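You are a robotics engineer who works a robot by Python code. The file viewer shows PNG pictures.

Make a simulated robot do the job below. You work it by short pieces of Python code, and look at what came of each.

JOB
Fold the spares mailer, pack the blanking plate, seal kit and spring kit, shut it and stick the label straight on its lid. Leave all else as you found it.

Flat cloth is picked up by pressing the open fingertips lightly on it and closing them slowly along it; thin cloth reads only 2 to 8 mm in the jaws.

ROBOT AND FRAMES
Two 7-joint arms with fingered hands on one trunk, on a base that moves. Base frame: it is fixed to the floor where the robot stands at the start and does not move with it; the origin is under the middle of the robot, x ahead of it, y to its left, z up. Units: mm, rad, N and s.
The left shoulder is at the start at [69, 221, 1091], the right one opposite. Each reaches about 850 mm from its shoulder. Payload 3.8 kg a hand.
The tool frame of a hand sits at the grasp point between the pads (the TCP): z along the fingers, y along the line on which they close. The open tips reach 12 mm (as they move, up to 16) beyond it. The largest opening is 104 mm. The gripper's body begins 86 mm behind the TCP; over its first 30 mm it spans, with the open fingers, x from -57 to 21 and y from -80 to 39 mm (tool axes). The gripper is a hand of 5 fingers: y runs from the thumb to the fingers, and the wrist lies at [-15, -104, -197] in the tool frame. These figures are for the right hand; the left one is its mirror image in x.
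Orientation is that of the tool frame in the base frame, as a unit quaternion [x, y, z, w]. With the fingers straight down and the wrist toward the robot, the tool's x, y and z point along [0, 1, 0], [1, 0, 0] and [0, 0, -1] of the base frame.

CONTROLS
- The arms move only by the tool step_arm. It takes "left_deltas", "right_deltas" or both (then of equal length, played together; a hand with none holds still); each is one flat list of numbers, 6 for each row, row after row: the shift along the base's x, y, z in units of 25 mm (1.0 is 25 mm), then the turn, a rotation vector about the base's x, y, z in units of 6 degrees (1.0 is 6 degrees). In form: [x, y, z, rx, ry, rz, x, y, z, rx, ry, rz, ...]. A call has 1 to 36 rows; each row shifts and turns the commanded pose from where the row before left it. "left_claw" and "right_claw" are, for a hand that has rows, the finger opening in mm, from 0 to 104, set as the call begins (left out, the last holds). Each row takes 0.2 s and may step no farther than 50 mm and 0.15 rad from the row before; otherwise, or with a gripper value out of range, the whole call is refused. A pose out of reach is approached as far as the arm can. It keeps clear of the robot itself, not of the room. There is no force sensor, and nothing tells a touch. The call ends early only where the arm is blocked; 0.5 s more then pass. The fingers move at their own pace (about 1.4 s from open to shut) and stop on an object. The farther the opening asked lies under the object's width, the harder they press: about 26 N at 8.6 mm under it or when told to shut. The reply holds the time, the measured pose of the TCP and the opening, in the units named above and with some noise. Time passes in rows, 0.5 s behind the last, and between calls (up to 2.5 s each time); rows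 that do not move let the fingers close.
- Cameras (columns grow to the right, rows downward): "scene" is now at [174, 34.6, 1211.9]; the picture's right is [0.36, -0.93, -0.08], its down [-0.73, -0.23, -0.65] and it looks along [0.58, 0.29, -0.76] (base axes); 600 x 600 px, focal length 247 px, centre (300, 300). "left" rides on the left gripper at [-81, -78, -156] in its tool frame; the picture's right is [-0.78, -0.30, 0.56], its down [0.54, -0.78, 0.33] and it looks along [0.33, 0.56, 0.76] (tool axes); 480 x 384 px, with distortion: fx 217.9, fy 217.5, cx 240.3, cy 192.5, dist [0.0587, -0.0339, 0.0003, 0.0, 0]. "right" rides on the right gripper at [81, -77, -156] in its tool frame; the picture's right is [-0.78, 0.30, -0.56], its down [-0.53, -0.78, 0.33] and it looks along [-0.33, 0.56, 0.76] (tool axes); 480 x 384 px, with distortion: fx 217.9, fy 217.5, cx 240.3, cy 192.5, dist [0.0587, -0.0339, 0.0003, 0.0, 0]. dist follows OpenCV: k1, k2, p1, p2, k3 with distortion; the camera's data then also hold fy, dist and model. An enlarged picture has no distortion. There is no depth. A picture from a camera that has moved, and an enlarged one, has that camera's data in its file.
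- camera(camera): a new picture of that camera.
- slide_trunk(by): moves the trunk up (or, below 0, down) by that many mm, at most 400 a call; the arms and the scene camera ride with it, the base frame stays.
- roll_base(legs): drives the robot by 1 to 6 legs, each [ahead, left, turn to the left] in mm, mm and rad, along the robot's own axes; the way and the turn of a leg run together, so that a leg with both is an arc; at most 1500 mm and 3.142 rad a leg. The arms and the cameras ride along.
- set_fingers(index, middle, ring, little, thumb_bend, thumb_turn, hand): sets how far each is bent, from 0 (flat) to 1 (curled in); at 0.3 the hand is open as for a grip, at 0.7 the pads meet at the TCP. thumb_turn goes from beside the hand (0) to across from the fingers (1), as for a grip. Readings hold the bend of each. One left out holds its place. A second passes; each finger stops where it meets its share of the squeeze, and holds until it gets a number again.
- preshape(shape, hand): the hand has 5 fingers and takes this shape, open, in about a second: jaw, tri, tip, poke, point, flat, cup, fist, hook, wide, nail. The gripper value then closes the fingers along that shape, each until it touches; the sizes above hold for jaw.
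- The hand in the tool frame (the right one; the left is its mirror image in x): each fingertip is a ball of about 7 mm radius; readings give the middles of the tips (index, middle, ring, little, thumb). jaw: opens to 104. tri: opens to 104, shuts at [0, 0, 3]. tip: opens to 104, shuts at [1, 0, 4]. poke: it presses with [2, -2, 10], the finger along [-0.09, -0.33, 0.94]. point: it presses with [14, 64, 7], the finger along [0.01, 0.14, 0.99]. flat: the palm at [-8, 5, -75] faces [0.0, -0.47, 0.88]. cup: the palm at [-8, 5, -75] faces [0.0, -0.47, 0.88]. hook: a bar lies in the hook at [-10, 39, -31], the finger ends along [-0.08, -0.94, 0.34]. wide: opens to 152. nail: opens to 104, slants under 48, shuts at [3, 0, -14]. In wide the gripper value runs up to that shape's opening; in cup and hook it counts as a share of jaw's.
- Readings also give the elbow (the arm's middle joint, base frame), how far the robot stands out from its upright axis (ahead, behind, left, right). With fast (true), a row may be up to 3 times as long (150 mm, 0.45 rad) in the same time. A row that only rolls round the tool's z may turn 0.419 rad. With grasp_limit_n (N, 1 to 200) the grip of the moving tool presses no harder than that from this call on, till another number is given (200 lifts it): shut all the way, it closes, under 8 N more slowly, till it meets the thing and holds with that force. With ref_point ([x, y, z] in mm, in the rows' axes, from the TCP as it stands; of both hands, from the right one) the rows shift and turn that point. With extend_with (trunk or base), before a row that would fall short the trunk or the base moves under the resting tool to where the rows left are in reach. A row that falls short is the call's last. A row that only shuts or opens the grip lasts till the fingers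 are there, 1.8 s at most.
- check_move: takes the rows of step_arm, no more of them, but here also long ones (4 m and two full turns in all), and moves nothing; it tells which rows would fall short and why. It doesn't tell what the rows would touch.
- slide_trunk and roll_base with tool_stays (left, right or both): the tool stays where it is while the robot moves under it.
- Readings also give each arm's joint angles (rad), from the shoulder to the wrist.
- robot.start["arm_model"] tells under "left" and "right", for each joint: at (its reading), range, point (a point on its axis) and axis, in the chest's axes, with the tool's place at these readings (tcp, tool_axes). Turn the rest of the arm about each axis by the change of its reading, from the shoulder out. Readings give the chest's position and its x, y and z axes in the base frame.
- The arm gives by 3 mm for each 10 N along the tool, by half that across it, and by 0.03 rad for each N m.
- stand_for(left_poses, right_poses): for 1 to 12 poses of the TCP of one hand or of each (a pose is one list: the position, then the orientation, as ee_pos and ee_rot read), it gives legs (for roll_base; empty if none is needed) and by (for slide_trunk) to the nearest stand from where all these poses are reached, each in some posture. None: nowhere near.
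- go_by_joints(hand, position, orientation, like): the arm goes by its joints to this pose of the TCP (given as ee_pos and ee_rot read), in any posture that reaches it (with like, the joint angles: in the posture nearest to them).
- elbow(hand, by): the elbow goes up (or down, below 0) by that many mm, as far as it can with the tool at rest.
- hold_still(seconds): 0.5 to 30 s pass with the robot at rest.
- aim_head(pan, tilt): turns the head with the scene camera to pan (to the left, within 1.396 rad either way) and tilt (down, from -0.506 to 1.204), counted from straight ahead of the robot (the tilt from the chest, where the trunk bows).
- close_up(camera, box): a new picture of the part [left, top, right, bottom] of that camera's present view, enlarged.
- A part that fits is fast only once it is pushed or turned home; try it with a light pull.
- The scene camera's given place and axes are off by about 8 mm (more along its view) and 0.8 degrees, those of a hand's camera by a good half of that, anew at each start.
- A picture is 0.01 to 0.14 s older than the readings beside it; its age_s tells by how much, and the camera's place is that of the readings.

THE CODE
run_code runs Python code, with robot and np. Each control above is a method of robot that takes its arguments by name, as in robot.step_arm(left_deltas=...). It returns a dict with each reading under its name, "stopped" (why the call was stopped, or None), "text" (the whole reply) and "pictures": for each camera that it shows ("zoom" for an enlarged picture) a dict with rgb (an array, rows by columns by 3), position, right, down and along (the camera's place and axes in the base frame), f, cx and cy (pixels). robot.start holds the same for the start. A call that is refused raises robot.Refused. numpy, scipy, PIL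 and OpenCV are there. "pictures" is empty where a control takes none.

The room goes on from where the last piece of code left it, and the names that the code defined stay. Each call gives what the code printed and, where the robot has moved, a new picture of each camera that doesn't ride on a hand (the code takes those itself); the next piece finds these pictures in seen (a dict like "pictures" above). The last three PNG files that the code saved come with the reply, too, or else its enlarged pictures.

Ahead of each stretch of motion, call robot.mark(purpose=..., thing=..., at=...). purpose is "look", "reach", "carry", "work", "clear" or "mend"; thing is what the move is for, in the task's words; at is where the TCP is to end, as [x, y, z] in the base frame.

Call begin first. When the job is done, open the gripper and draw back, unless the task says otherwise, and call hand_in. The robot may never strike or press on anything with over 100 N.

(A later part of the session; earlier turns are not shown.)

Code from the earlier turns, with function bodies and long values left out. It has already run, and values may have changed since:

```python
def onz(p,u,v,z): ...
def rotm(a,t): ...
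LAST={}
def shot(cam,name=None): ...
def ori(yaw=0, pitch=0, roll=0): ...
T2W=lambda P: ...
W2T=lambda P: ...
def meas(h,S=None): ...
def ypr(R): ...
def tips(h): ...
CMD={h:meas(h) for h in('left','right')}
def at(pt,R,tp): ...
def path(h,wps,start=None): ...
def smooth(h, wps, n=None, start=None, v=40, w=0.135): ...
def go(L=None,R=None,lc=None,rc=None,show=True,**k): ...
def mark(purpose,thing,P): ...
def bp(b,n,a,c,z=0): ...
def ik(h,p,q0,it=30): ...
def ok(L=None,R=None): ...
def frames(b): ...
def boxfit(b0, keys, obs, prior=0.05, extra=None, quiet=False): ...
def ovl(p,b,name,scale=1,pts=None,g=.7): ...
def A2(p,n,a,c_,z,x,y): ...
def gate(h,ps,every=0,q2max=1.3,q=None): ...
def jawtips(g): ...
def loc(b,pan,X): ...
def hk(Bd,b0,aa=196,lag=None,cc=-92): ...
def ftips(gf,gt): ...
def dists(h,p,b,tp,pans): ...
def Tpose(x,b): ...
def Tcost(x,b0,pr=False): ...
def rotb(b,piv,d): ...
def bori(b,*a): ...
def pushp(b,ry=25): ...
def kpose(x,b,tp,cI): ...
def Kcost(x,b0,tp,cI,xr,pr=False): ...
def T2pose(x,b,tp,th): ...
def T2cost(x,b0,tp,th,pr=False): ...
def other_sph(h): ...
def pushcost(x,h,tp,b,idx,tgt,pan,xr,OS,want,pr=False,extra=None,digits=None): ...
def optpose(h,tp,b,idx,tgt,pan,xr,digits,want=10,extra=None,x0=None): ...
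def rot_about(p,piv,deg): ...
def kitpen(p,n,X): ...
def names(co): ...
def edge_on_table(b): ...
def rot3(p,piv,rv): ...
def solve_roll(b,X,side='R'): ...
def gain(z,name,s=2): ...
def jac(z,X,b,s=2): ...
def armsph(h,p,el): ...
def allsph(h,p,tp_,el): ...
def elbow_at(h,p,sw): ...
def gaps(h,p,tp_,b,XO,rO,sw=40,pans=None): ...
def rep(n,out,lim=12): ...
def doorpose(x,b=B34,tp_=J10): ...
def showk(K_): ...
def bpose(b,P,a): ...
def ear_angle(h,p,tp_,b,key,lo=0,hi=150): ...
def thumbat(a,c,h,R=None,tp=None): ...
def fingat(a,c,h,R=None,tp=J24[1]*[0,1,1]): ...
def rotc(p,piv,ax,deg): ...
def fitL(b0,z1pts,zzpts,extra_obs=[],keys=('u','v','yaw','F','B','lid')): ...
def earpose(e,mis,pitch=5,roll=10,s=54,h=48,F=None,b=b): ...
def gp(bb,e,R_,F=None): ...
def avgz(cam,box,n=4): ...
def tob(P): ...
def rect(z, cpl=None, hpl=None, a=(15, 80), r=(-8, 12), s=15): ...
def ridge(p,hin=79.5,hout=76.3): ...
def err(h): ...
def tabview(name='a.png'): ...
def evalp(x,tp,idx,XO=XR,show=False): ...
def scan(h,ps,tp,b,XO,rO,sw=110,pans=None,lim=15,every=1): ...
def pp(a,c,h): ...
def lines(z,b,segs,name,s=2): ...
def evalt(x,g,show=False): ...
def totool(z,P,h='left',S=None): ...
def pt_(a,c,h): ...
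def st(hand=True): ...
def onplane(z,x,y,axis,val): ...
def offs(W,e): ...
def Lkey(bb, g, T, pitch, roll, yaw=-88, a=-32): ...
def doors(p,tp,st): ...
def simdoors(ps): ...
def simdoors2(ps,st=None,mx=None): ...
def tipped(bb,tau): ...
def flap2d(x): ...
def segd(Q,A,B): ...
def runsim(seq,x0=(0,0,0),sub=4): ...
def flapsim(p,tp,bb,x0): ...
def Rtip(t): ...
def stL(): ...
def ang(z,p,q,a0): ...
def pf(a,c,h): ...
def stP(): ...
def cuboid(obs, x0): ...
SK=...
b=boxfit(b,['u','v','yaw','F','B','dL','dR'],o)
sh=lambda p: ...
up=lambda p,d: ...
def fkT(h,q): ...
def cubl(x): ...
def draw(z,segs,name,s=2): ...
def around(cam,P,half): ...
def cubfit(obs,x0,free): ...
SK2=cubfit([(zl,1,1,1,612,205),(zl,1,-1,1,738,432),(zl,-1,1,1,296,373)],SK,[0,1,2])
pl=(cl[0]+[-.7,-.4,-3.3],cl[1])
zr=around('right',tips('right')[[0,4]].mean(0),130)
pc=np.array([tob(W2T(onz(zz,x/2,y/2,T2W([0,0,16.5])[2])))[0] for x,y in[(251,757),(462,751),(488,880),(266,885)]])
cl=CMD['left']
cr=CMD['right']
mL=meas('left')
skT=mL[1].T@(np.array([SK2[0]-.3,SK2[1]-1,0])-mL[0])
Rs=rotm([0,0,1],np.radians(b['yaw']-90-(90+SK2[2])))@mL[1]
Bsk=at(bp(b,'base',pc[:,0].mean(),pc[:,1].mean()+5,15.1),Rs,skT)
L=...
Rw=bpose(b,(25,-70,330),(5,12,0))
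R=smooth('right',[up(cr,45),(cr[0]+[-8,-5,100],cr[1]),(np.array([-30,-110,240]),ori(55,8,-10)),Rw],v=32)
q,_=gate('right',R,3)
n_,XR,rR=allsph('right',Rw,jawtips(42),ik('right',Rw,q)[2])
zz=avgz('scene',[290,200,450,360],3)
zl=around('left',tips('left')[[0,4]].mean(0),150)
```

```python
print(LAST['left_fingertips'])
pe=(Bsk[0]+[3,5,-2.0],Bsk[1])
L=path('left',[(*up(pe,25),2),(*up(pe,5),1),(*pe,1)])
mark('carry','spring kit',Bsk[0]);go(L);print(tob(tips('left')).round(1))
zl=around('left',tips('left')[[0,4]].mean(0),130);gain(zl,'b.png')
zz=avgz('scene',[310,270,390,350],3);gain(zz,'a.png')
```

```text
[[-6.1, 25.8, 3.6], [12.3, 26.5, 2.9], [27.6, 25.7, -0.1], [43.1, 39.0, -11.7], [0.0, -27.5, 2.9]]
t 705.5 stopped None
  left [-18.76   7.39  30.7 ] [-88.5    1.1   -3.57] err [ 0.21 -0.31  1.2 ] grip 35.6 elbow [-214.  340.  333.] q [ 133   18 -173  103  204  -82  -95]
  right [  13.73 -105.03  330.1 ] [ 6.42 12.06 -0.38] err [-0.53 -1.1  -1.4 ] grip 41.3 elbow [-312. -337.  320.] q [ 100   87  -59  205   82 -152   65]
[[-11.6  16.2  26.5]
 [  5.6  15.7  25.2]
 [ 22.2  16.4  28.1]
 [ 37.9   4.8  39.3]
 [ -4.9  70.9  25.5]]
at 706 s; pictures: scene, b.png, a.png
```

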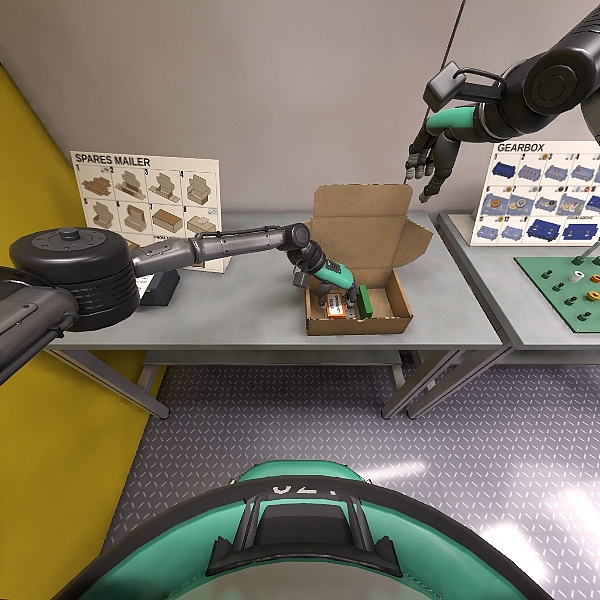

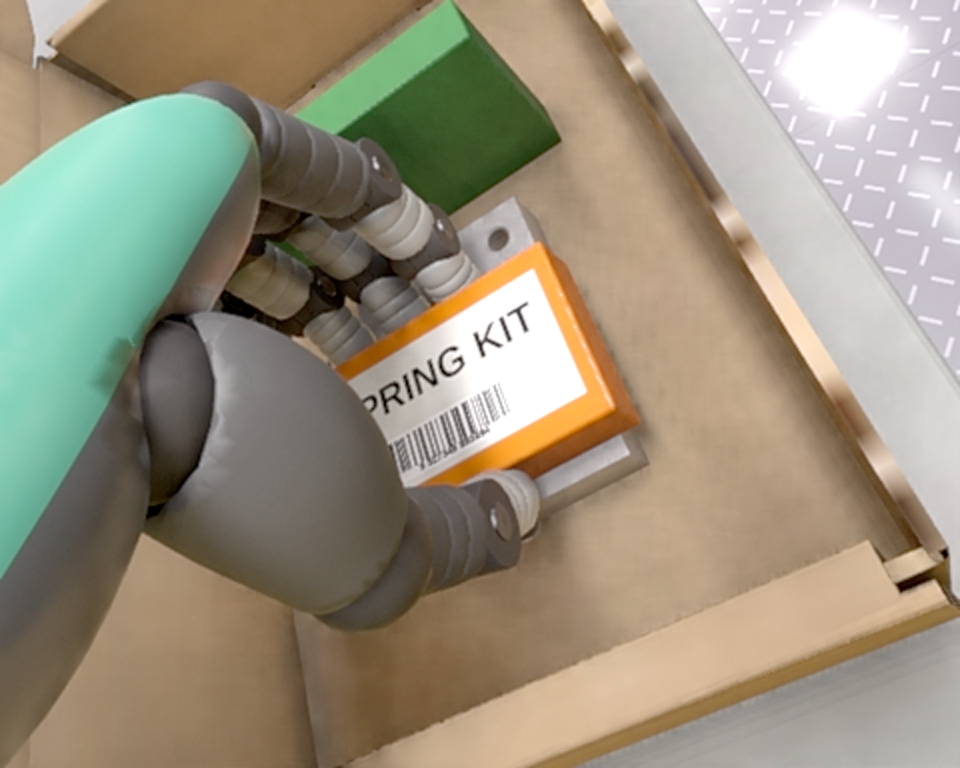

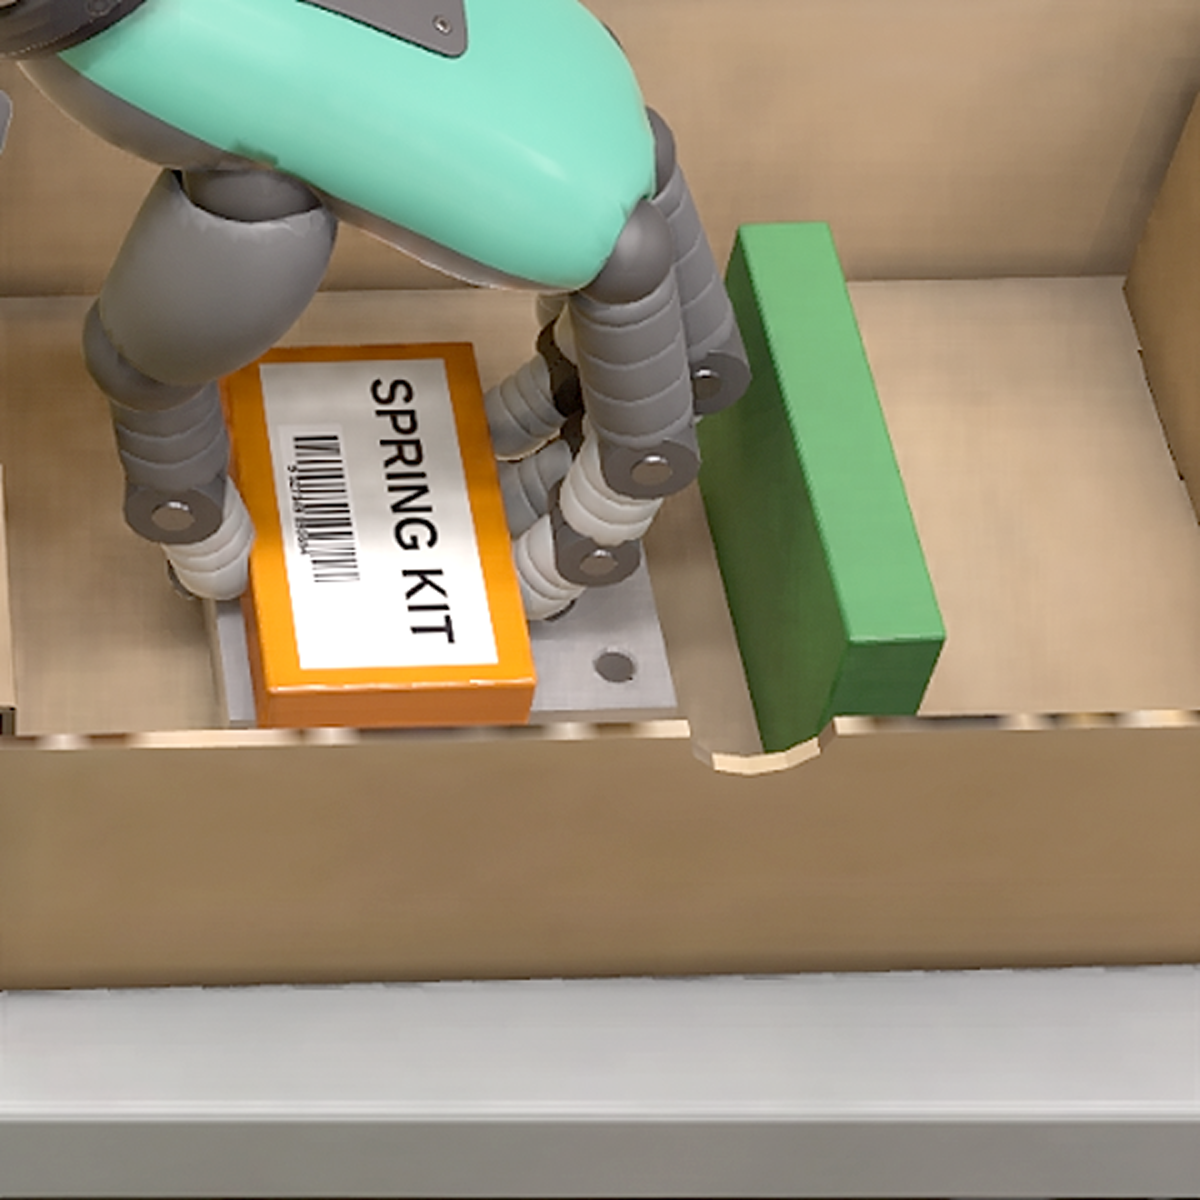

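```python
def tk(lid,psi,lead,d=48,c=-15,yaw=0,tp=(0,-3,3.5)):
    bb=dict(b,lid=lid,tuck=psi);return at(bp(bb,'tuck',299+d,c,0),bori(b,yaw,b['B']-90+lid+psi+lead,0),tp)
cl=CMD['left'];cr=CMD['right']
TIP={'left':np.array([-14.,63,0]),'right':np.array([14.,63,0])}
def ptp(h,P,yaw,pitch=0,roll=45):
    s=1 if h=='left' else -1;return at(P,bori(b,s*yaw,pitch,-s*roll),TIP[h])
Ls=ptp('left',bp(b,'base',75,235,200),-25)
L=[cl,cl]+smooth('left',[up(cl,50),(cl[0]+[-8,8,105],cl[1]),(np.array([-35,130,175]),ori(-58,0,-25)),Ls],v=36)
q,_=gate('left',L,3);scan('left',L,jawtips(58),b,None,None,sw=80,lim=25)
R=smooth('right',[(bp(b,'base',75,-40,328),bori(b,2,8,0)),up(tk(0,0,10),35),tk(0,0,10)],v=25)
qr,_=gate('right',R,3);scan('right',R,jawtips(42),b,None,None,sw=40,lim=25)
KT=[(3,20,12),(4,45,8),(3,70,2),(0,90,-5),(0,105,-14)]
R2=smooth('right',[tk(*k) for k in KT],start=R[-1],w=.1);qr,_=gate('right',R2,2,q=qr)
scan('right',R2[-1:],jawtips(0),dict(b,tuck=105),None,None,sw=40,lim=60)
print(len(L),len(R),len(R2));ok(L,R+R2)
```

```text
0 [ 133.   18. -173.  103.  204.  -82.  -95.] elbow [-212.  339.  330.] wd [570.]
   3 [ 147.   26. -172.  119.  204.  -87.  -81.] elbow [-206.  361.  370.] wd [547.]
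   6 [ 156.   46. -171.  139.  210.  -88.  -55.] elbow [-218.  419.  398.] wd [514.]
   9 [ 158.   73. -172.  153.  219.  -87.  -32.] elbow [-255.  488.  403.] wd [489.]
   12 [ 153.   96. -170.  159.  230.  -76.  -19.] elbow [-301.  538.  396.] wd [476.]
   14 [ 149.  105. -168.  157.  238.  -69.  -10.] elbow [-322.  554.  392.] wd [480.]
left end q [ 149.  105. -168.  157.  238.  -69.  -10.] bad []
0 [-6. 42. 28.] [-88.   1.  -4.] 570.0 {'base': ('middletip', 15.4), 'lid': ('palm', 22.4), 'dL': ('wrist', 23.1), 'eBL': ('thumb', 22.1), 'eFL': ('thumb', 19.4), 'oL': ('thumb', 22.7), 'sL': ('thumb', 17.2), 'iL': ('thumb', 16.2), 'table': ('middletip', 18.1)}
1 [-6. 42. 28.] [-88.   1.  -4.] 570.0 {'base': ('middletip', 15.4), 'lid': ('palm', 22.4), 'dL': ('wrist', 23.1), 'eBL': ('thumb', 22.1), 'eFL': ('thumb', 19.4), 'oL': ('thumb', 22.7), 'sL': ('thumb', 17.2), 'iL': ('thumb', 16.2), 'table': ('middletip', 18.1)}
2 [-6. 42. 64.] [-88.   1.  -4.] 559.0 {'lid': ('palm', 24.9), 'oL': ('thumb', 24.6), 'sL': ('thumb', 18.3), 'iL': ('thumb', 18.3)}
3 [ -8.  44. 101.] [-88.   1.  -4.] 547.0 {}
4 [-13.  51. 133.] [-88.   1.  -4.] 533.0 {}
5 [-16.  65. 146.] [-82.   2.  -8.] 524.0 {}
6 [-17.  88. 156.] [-76.   2. -13.] 514.0 {}
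7 [-19. 116. 164.] [-69.   2. -17.] 504.0 {}
8 [-19. 145. 170.] [-63.   1. -21.] 496.0 {'dL': ('little', 22.2)}
9 [-19. 169. 174.] [-57.   0. -26.] 489.0 {'dL': ('little', 21.3)}
10 [-16. 191. 179.] [-50.   1. -30.] 481.0 {}
11 [ -9. 212. 183.] [-44.   1. -33.] 477.0 {}
12 [ -1. 232. 186.] [-37.   1. -37.] 476.0 {}
13 [ 10. 252. 189.] [-30.   1. -41.] 478.0 {}
14 [ 22. 271. 190.] [-24.  -0. -45.] 480.0 {}
   0 [ 107.   77.  -64.  193.   79. -155.   64.] elbow [-291. -318.  322.] wd [402.]
   3 [ 120.   55.  -77.  167.   68. -157.   67.] elbow [-247. -263.  331.] wd [462.]
   5 [ 112.   57.  -79.  168.   64. -151.   70.] elbow [-256. -266.  313.] wd [460.]
right end q [ 112.   57.  -79.  168.   64. -151.   70.] bad []
0 [ 46. -60. 330.] [ 5. 10.  0.] 402.0 {}
1 [ 65. -48. 329.] [4. 9. 0.] 425.0 {}
2 [ 80. -35. 327.] [3. 8. 0.] 445.0 {}
3 [ 95. -17. 315.] [2. 7. 0.] 462.0 {}
4 [ 97. -15. 299.] [ 1.  6. -0.] 463.0 {'tuck': ('thumbtip', 19.1)}
5 [ 97. -15. 274.] [ 1.  6. -0.] 460.0 {'tuck': ('thumbtip', 17.4)}
   0 [ 107.   62.  -79.  179.   57. -146.   75.] elbow [-268. -279.  304.] wd [436.]
   2 [  95.   72.  -80.  197.   40. -134.   87.] elbow [-295. -302.  288.] wd [392.]
   4 [  83.   80.  -81.  211.   16. -122.  100.] elbow [-323. -320.  275.] wd [359.]
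   6 [  69.   85.  -83.  219.  -15. -111.  116.] elbow [-351. -332.  260.] wd [337.]
   8 [  54.   87.  -84.  220.  -53. -101.  136.] elbow [-377. -334.  244.] wd [334.]
   10 [ 42.  84. -86. 215. -94. -95. 161.] elbow [-398. -330.  226.] wd [350.]
   12 [  36.   79.  -89.  200. -135.  -96.  189.] elbow [-405. -317.  210.] wd [386.]
   14 [  38.   71.  -96.  178. -170. -109.  217.] elbow [-398. -298.  197.] wd [437.]
right end q [  38.   71.  -96.  178. -170. -109.  217.] bad []
0 [ 41. -15. 216.] [ 1. 87.  0.] 437.0 {'F': ('wrist', 41.7), 'lid': ('indextip', 37.8), 'tuck': ('thumbtip', -3.9)}
15 6 15
check 21 rows: every row is in reach
left fingertips at the last pose, as now bent (base frame): [[617.0, 179.0, 1044.0], [618.0, 191.0, 1032.0], [619.0, 206.0, 1022.0], [632.0, 224.0, 1020.0], [563.0, 189.0, 1039.0]]
right fingertips at the last pose, as now bent (base frame): [[710.0, -67.0, 1095.0], [715.0, -83.0, 1095.0], [717.0, -100.0, 1096.0], [711.0, -117.0, 1099.0], [708.0, -73.0, 1038.0]]
at 706 s; pictures: scene
```

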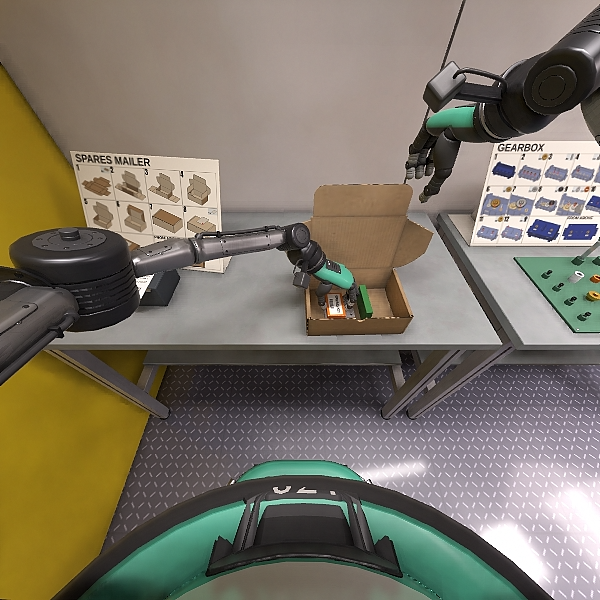

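```python
L=[cl,cl]+smooth('left',[up(cl,50),(cl[0]+[-10,8,105],cl[1]),(np.array([-48,135,175]),ori(-58,0,-25)),Ls],v=36)
R=[cr]*7+smooth('right',[(bp(b,'base',75,-40,328),bori(b,2,8,0)),up(tk(0,0,10),35),tk(0,0,10)],v=25,n=8)
mark('reach','tuck flap of the mailer',tk(0,0,10)[0]);go(L,R,lc=58);print(loc(b,'tuck',tips('right')).round(1))
zz=avgz('scene',[260,140,470,350],3);ovl(zz,b,'a.png',2)
zr=around('right',tips('right')[[0,4]].mean(0),130);ovl(zr,b,'c.png',2)
```

```text
t 710.4 stopped None
  left [  4.2  234.94 191.6 ] [-23.76  -0.02 -44.88] err [ 0.87 -1.56 -0.  ] grip 58.0 elbow [-320.  554.  395.] q [ 152  105 -172  158  240  -68  -11]
  right [ 83.05 -47.19 276.2 ] [ 1.47  6.08 -0.1 ] err [-1.79  0.07  0.52] grip 41.3 elbow [-259. -263.  310.] q [ 112   57  -78  169   64 -152   69]
[[352.7  -8.3 -28.3]
 [352.8 -25.3 -29.2]
 [356.3 -43.2 -28.5]
 [368.2 -57.3 -29.2]
 [342.8 -14.8  27.9]]
at 710 s; pictures: scene, a.png, c.png
```

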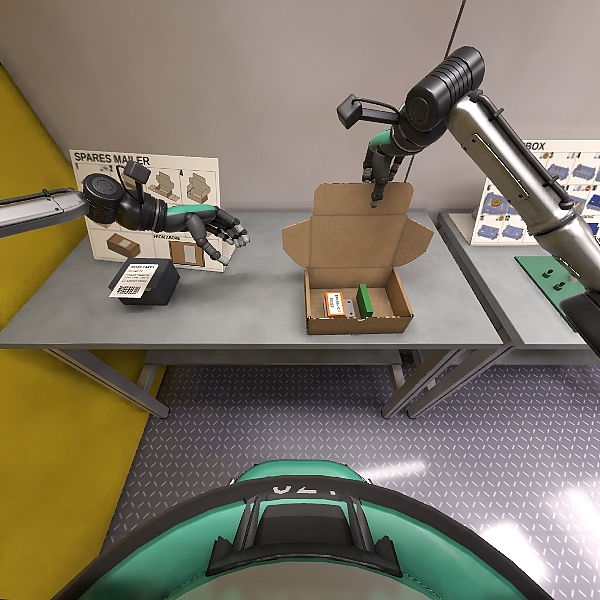

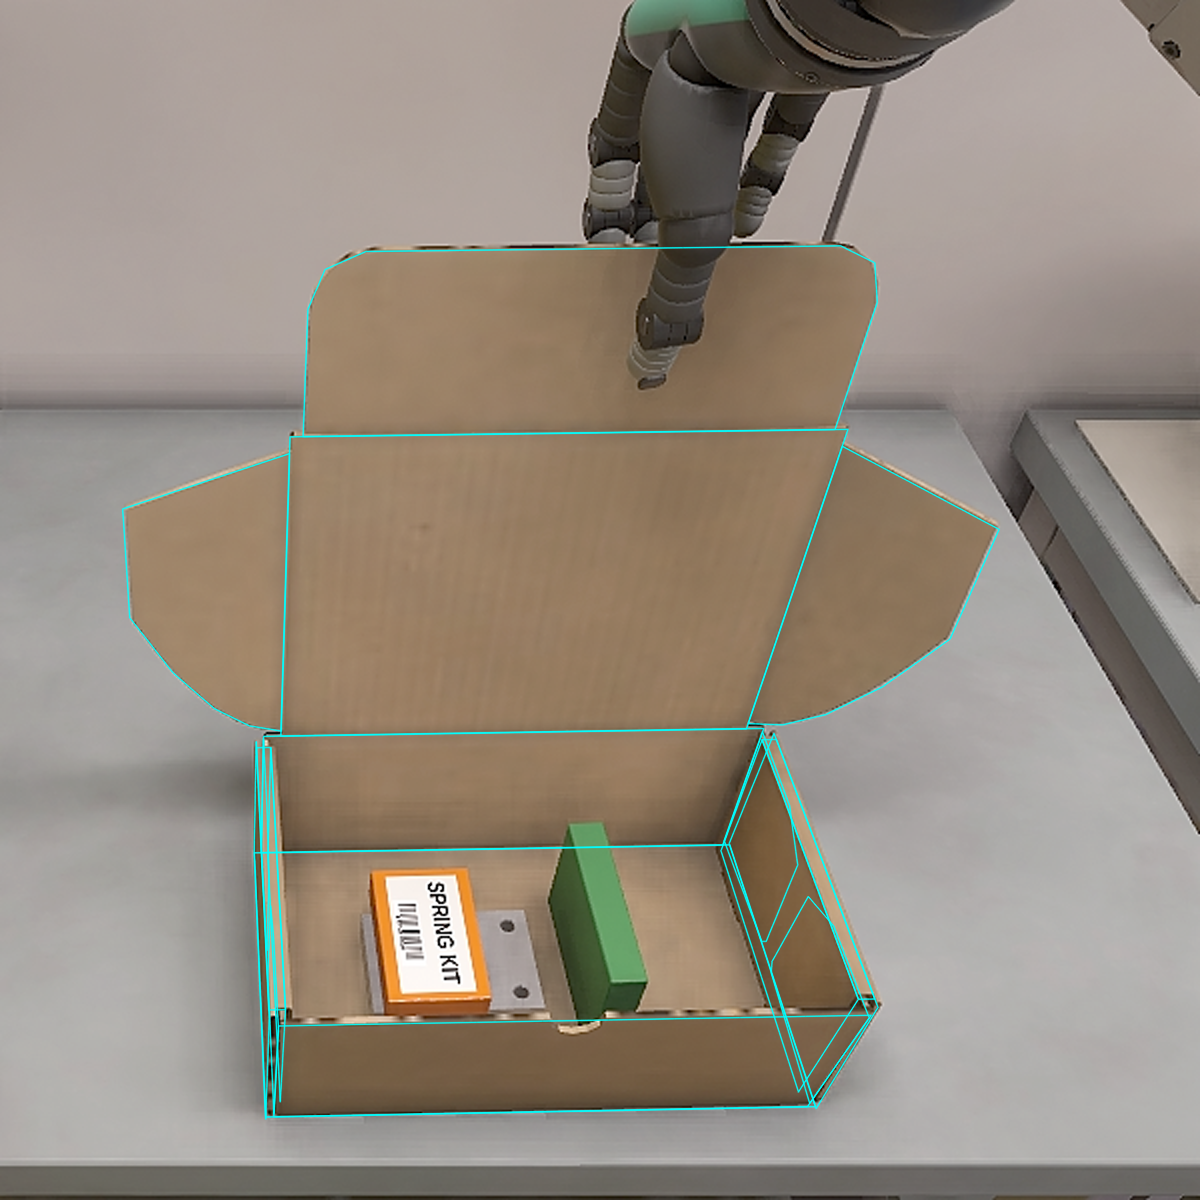

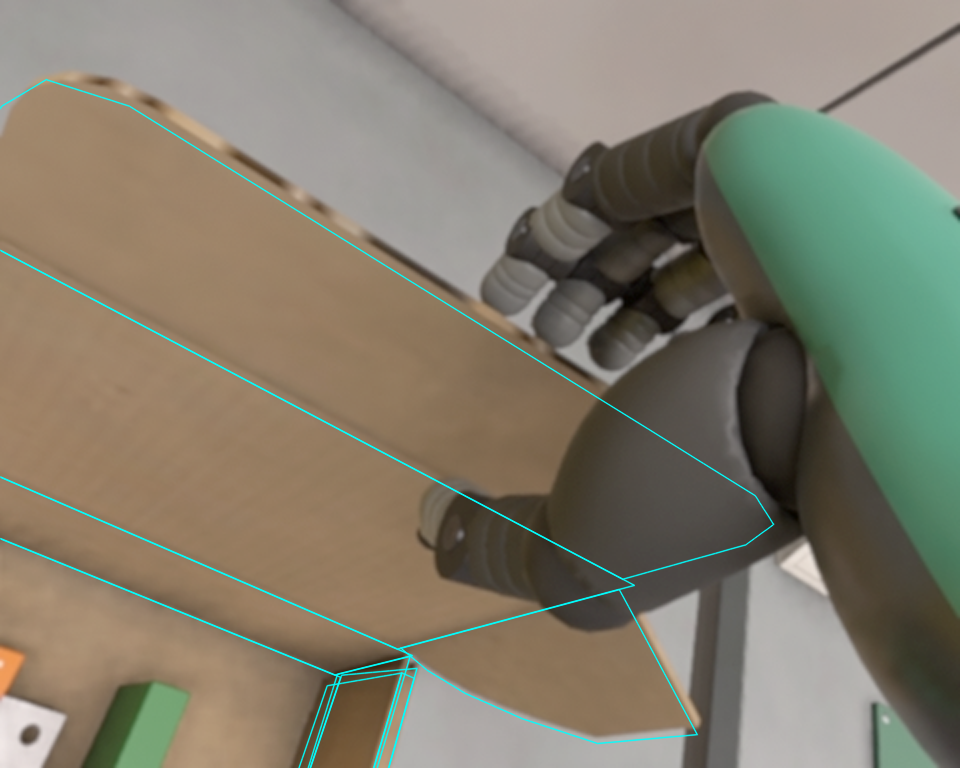

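```python
eT=np.array([3.5,0,-.5]);sft=lambda p,e:(p[0]+e,p[1])
p0=sft(tk(0,0,10),eT)
mark('work','tuck flap of the mailer',tk(0,105,-14)[0])
go(R=[p0]*4,rc=0,show=False);print(loc(b,'tuck',tips('right')).round(1))
R=smooth('right',[sft(tk(*k),eT) for k in KT[:2]],w=.1);go(R=R)
zz=avgz('scene',[260,140,470,350],3);ovl(zz,dict(b,lid=4,tuck=45),'a.png',2)
zl=shot('left');ovl(zl,dict(b,lid=4,tuck=45),'c.png',2)
```

```text
[[349.   -9.5 -20.2]
 [350.3 -25.4 -16.5]
 [352.7 -42.4 -16.3]
 [365.6 -56.3 -18.1]
 [345.1 -15.    9.9]]
t 714.0 stopped None
  left [  1.18 236.3  193.5 ] [-23.76  -0.02 -44.88] err [-2.16 -0.2   1.9 ] grip 58.0 elbow [-320.  553.  397.] q [ 152  104 -172  158  240  -68  -11]
  right [ 32.06 -47.89 267.1 ] [ 2.15 53.38 -0.75] err [-5.1   0.57  4.91] grip 0.0 elbow [-377. -334.  248.] q [  55   86  -82  221  -46 -102  131]
at 714 s; pictures: scene, a.png, c.png
```

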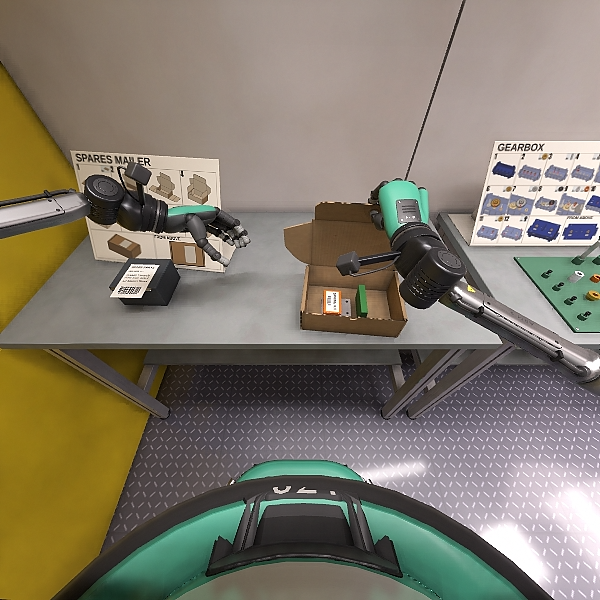

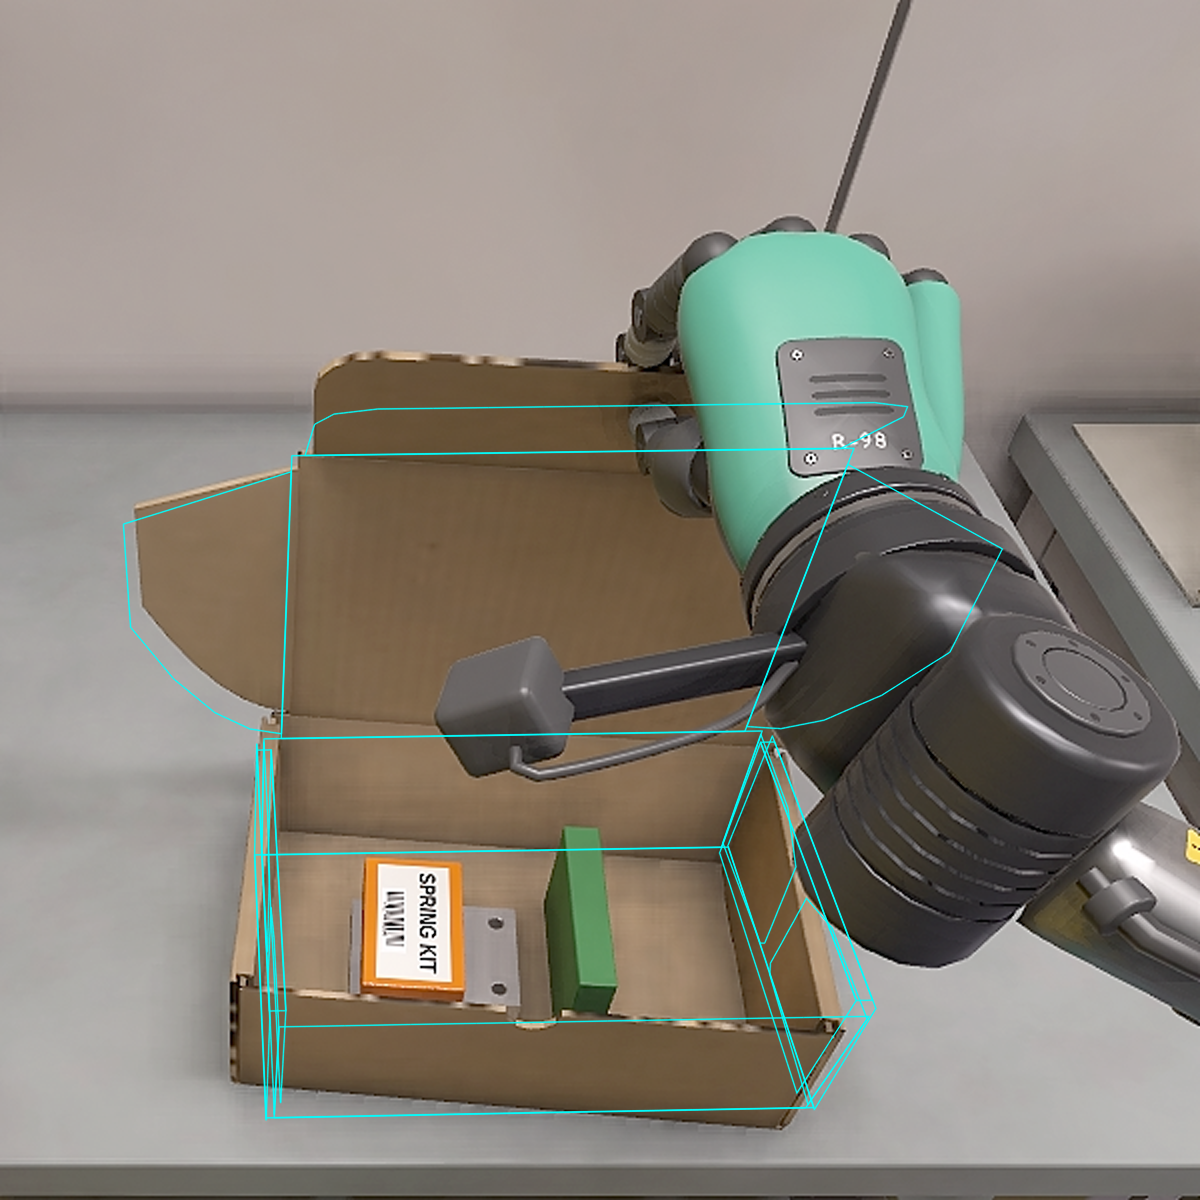

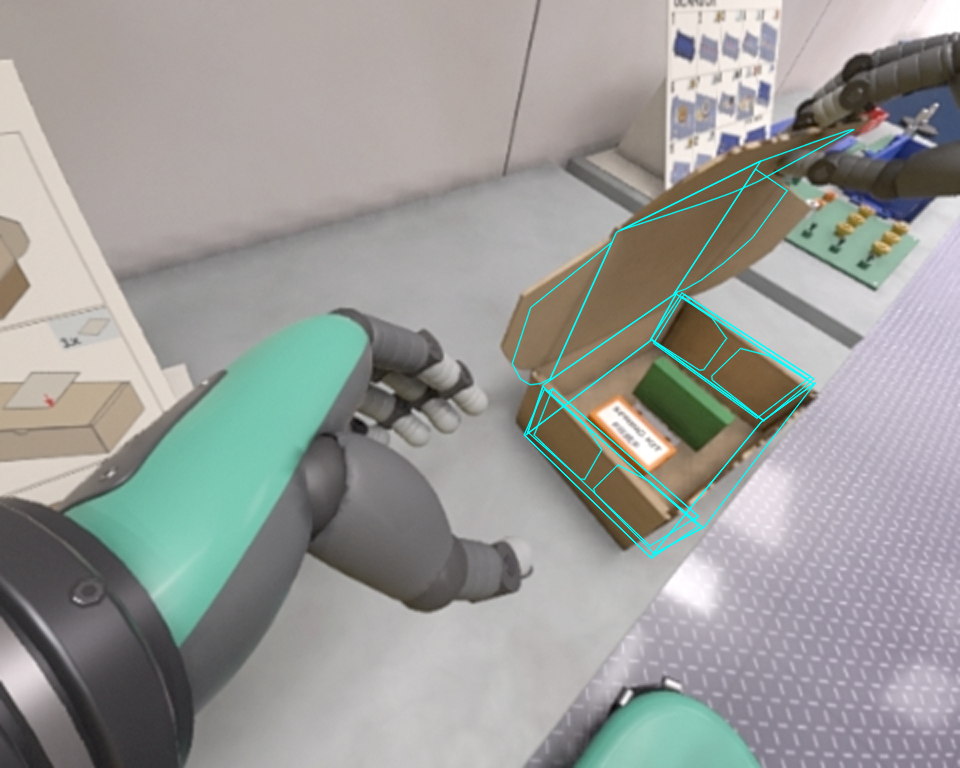

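```python
o=[]
A2(zz,'lid',299,107.5,0,300,457);A2(zz,'dL',268,173.5,0,136,509);A2(zz,'dL',216,173.5,0,143,606)
A2(zz,'oL',-77,119,-1.3,233,1080);A2(zz,'oR',-77,-119,-1.3,788,1129);A2(zz,'oL',-77,194.5,0,233,978);A2(zz,'oR',-77,-194.5,0,842,1029)
A2(zz,'tuck',368,83,0,362,355);A2(zz,'B',151,115.5,0,265,716)
A2(zl,'dL',268,173.5,0,522,294);A2(zl,'dL',216,173.5,0,503,346);A2(zl,'oL',-77,119,-1.3,625,548);A2(zl,'oL',77,119,-1.3,518,421);A2(zl,'dR',268,-173.5,0,812,205)
b1=boxfit(dict(b,lid=6,tuck=30),['u','v','yaw','tilt','B','lid','tuck','dL','dR'],o)
ovl(zz,b1,'a.png',2);print(loc(b1,'tuck',tips('right')).round(1),LAST['right_fingertips'])
z2=around('left',bp(b1,'tuck',330,0,0),70);ovl(z2,b1,'c.png',2)
z3=around('right',tips('right')[[0,4]].mean(0),130);ovl(z3,b1,'b.png',2)
```

```text
{'u': -8.0, 'v': -29.0, 'yaw': -5.7, 'tilt': 0.2, 'B': 89.0, 'lid': 6.7, 'tuck': 22.9, 'dL': -1.3, 'dR': 15.0}
res [0.2 0.7 1.  1.7 0.2 0.1 0.9 5.9 4.2 0.8 0.9 1.8 2.1 0.2]
[[347.   -7.3  -8.2]
 [345.4 -23.8  -9.1]
 [347.8 -42.1  -9.6]
 [359.  -57.3  -8.3]
 [342.2 -14.7   3.8]] [[6.6, 6.6, 4.0], [-9.9, 5.4, 4.2], [-28.0, 5.4, 0.5], [-42.3, 7.7, -11.6], [0.4, -6.8, 2.6]]
at 714 s; pictures: a.png, c.png, b.png
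```

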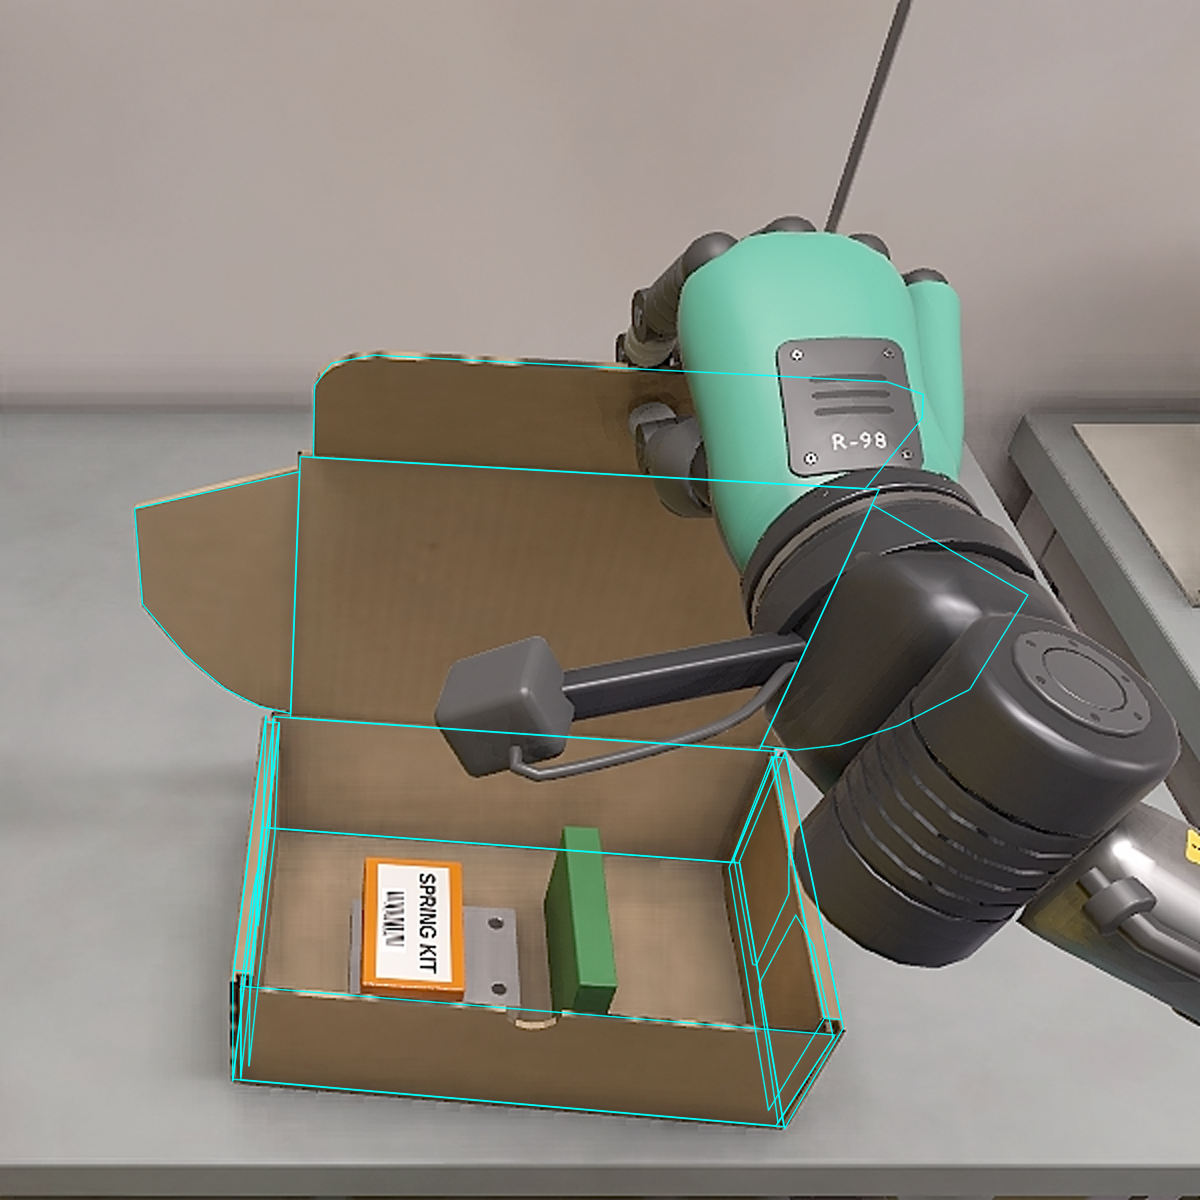

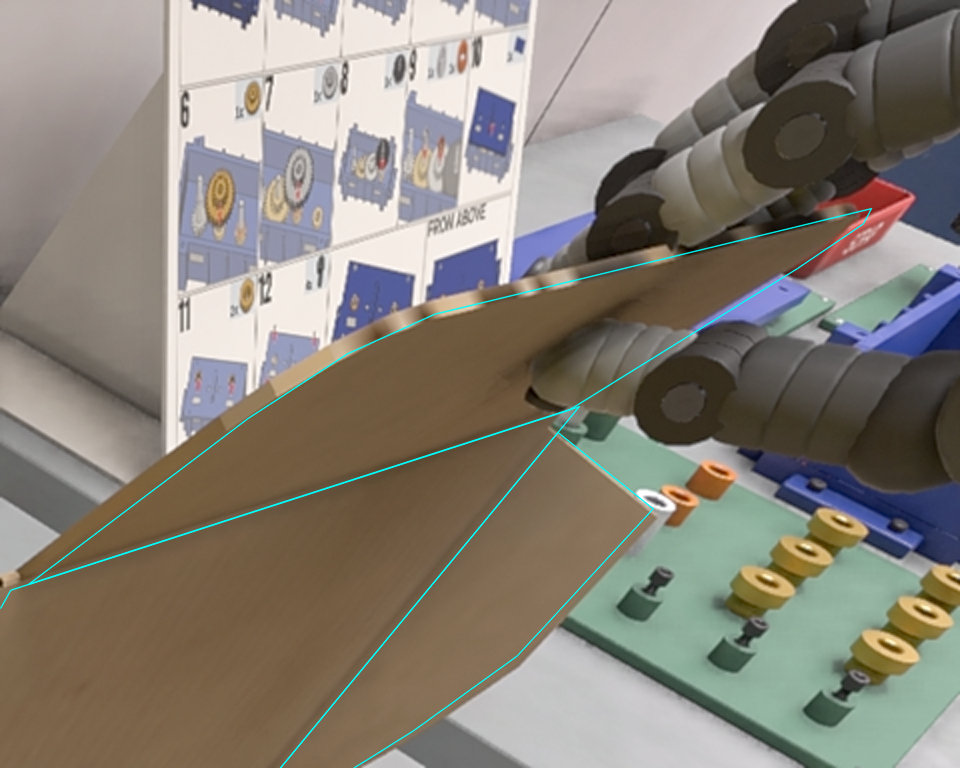

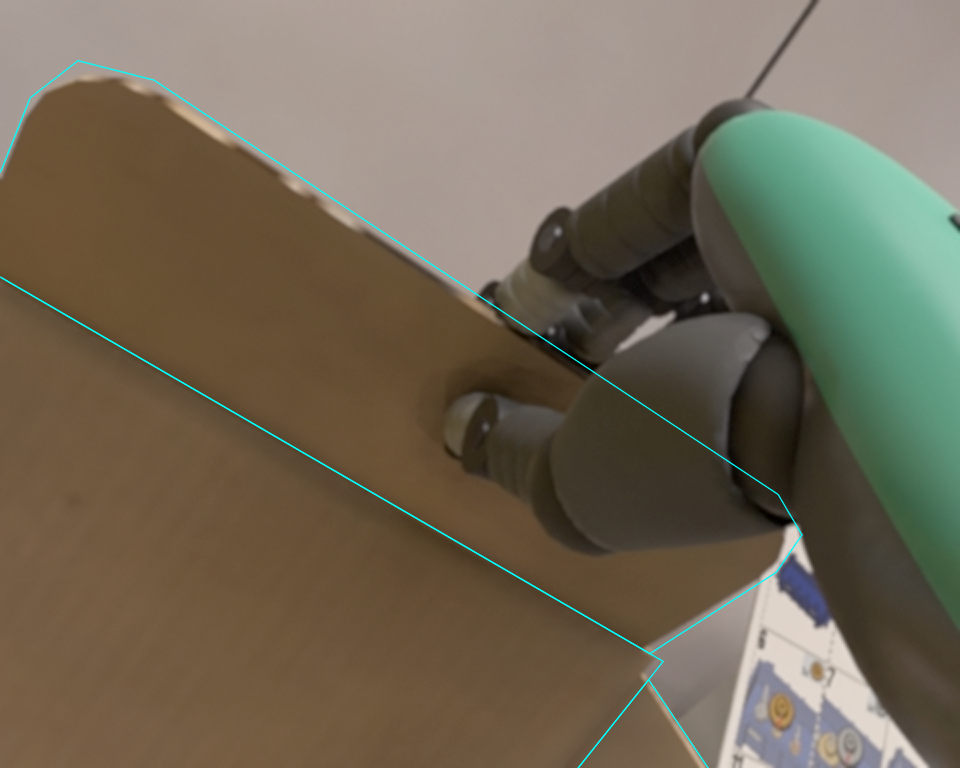

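```python
b=dict(b1,tilt=0,lid=0,tuck=0);fb=frames(b)['base'];Mi=np.linalg.inv(fb)
def tk(lid,psi,lead,d=45,c=-14.5,tw=-7,tp=(0,-1,3.5),bb=None):
    bb=dict(bb or b,lid=lid,tuck=psi);return at(bp(bb,'tuck',299+d,c,0),bori(bb,0,bb['B']-90+lid+psi+lead,0)@rotm([0,0,1],np.radians(tw)),tp)
p=tk(6.7,23,25);print(p[0],ypr(p[1]),meas('right')[0],CMD['right'][0])
eT=np.array([3,0,-3.])
R=smooth('right',[sft(tk(4,42,16),eT+[1,0,-1]),sft(tk(2,65,6),eT)],w=.08,v=10);print(len(R));gate('right',R,2)
go(R=R)
zz=avgz('scene',[260,140,470,350],3);ovl(zz,dict(b,lid=2,tuck=65),'a.png',2)
zl=around('left',bp(b,'lid',230,0,30),120);ovl(zl,dict(b,lid=2,tuck=65),'c.png',2)
```

```text
[ 29.27 -47.19 266.12] [ 6.01 53.09 -9.41] [ 32.06 -47.89 267.1 ] [ 37.16 -48.46 262.19]
5
   0 [  53.   83.  -85.  218.  -59. -102.  133.] elbow [-377. -327.  236.] wd [339.]
   2 [  47.   80.  -89.  215.  -86. -103.  140.] elbow [-385. -320.  224.] wd [350.]
   4 [  42.   78.  -93.  206. -117. -103.  160.] elbow [-395. -315.  213.] wd [371.]
right end q [  42.   78.  -93.  206. -117. -103.  160.] bad []
t 715.5 stopped None
  left [  1.68 236.23 193.4 ] [-23.76  -0.02 -44.88] err [-1.65 -0.27  1.8 ] grip 58.0 elbow [-320.  554.  398.] q [ 152  104 -172  157  240  -68  -11]
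  right [ 20.95 -45.13 245.7 ] [ 17.02  70.83 -21.49] err [-3.17  1.24  3.88] grip 0.0 elbow [-395. -319.  217.] q [  43   80  -95  208 -117 -104  160]
at 715 s; pictures: scene, a.png, c.png
```

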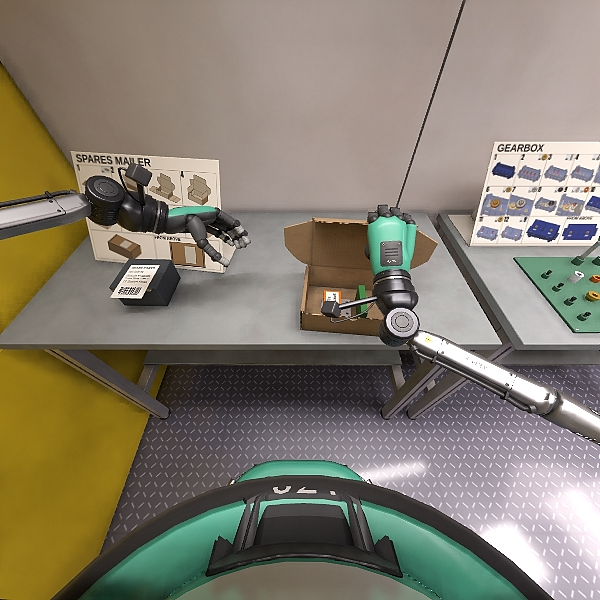

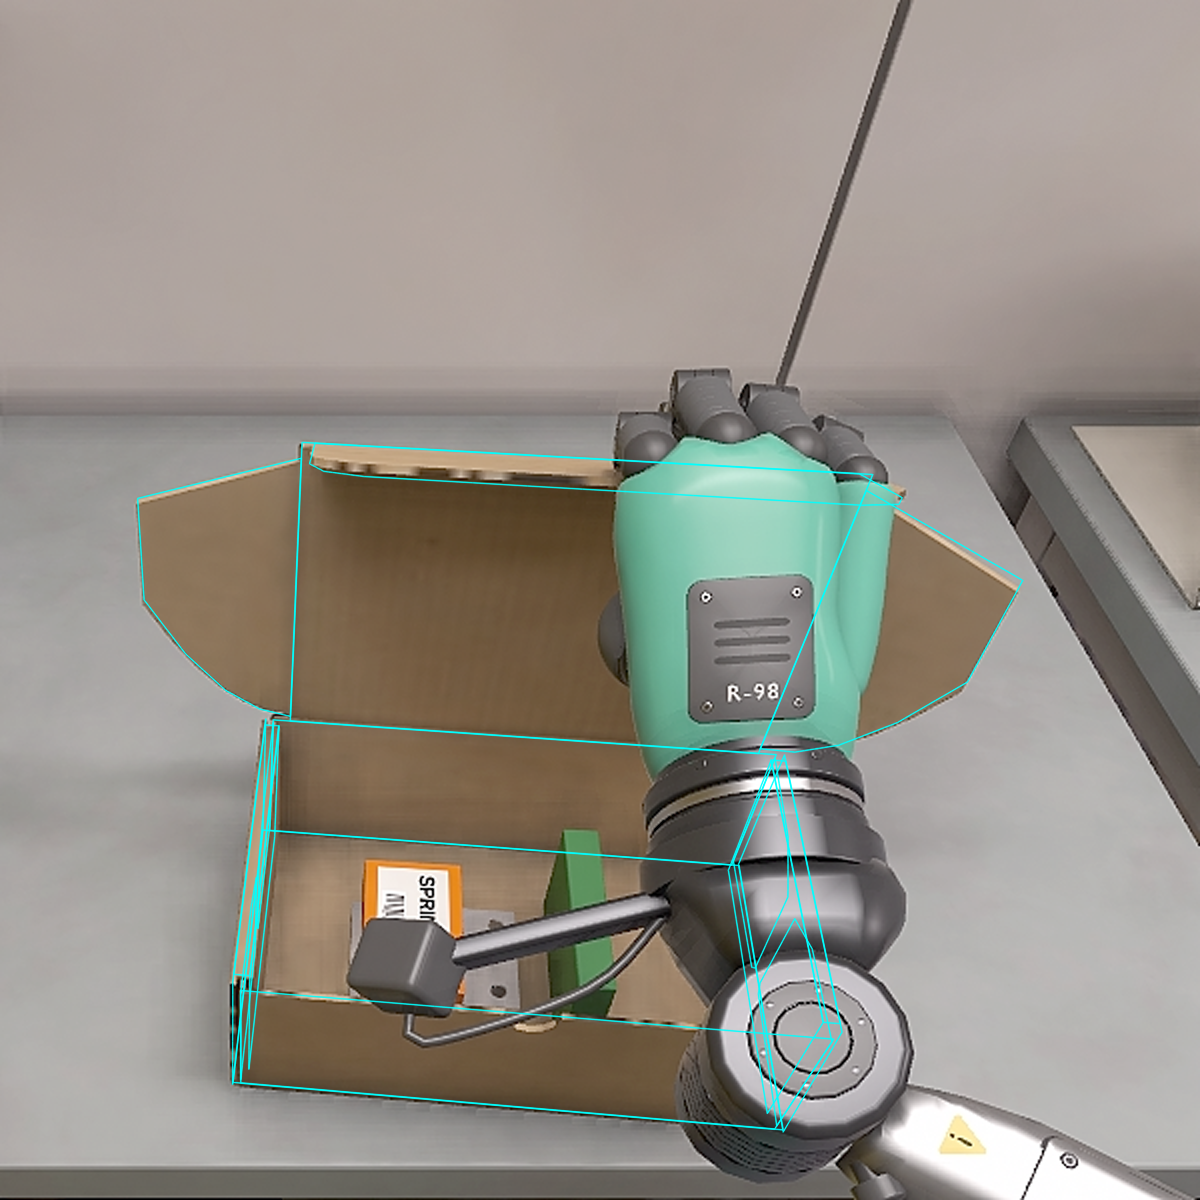

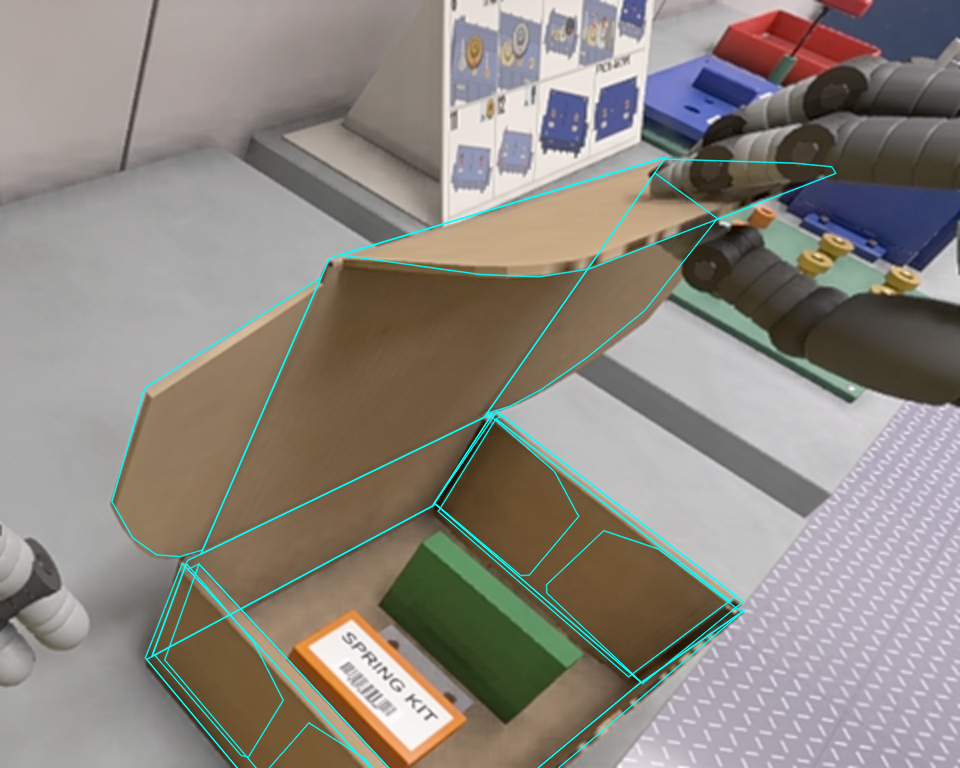

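```python
R=smooth('right',[sft(tk(1,88,-6),eT+[-.5,0,-.5]),sft(tk(0,113,-22),eT+[-1,0,-.5])],w=.08,v=10);print(len(R));gate('right',R,2)
scan('right',R[-1:],jawtips(0),dict(b,tuck=113),None,None,sw=40,lim=60)
go(R=R);err('right');eA=meas('right')[0]-CMD['right'][0];RA=meas('right')[1]
zz=avgz('scene',[260,140,470,350],3);ovl(zz,dict(b,lid=0,tuck=113),'a.png',2)
zl=around('left',bp(b,'lid',230,0,30),120);ovl(zl,dict(b,lid=0,tuck=113),'c.png',2)
```

```text
5
   0 [  42.   77.  -97.  200. -130. -105.  170.] elbow [-395. -312.  212.] wd [385.]
   2 [  42.   73. -102.  187. -154. -112.  188.] elbow [-394. -302.  205.] wd [417.]
   4 [  44.   67. -107.  170. -172. -120.  203.] elbow [-385. -288.  197.] wd [455.]
right end q [  44.   67. -107.  170. -172. -120.  203.] bad []
0 [ 37. -14. 204.] [ 84.  83. -90.] 455.0 {'F': ('wrist', 28.7), 'lid': ('indextip', 30.5), 'tuck': ('indextip', -6.0), 'eFL': ('cam', 51.3), 'oL': ('cam', 54.5), 'sL': ('cam', 52.9), 'iL': ('cam', 52.9)}
t 717.0 stopped None
  left [  1.34 236.46 193.6 ] [-23.76  -0.02 -44.88] err [-2.   -0.05  2.  ] grip 58.0 elbow [-323.  555.  396.] q [ 152  104 -172  157  240  -68  -11]
  right [ 23.51 -46.01 210.4 ] [ 91.41  82.98 -97.05] err [-3.65  0.76  5.28] grip 0.0 elbow [-385. -285.  198.] q [  44   68 -106  171 -173 -121  203]
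right TCP [ 23.5 -46.  210.4] ypr [ 91.4  83.  -97.1] err [-3.7  0.8  5.3] rot err (u,v,w) [-0.1 -0.9  0.1] w 0.0
at 717 s; pictures: scene, a.png, c.png
```

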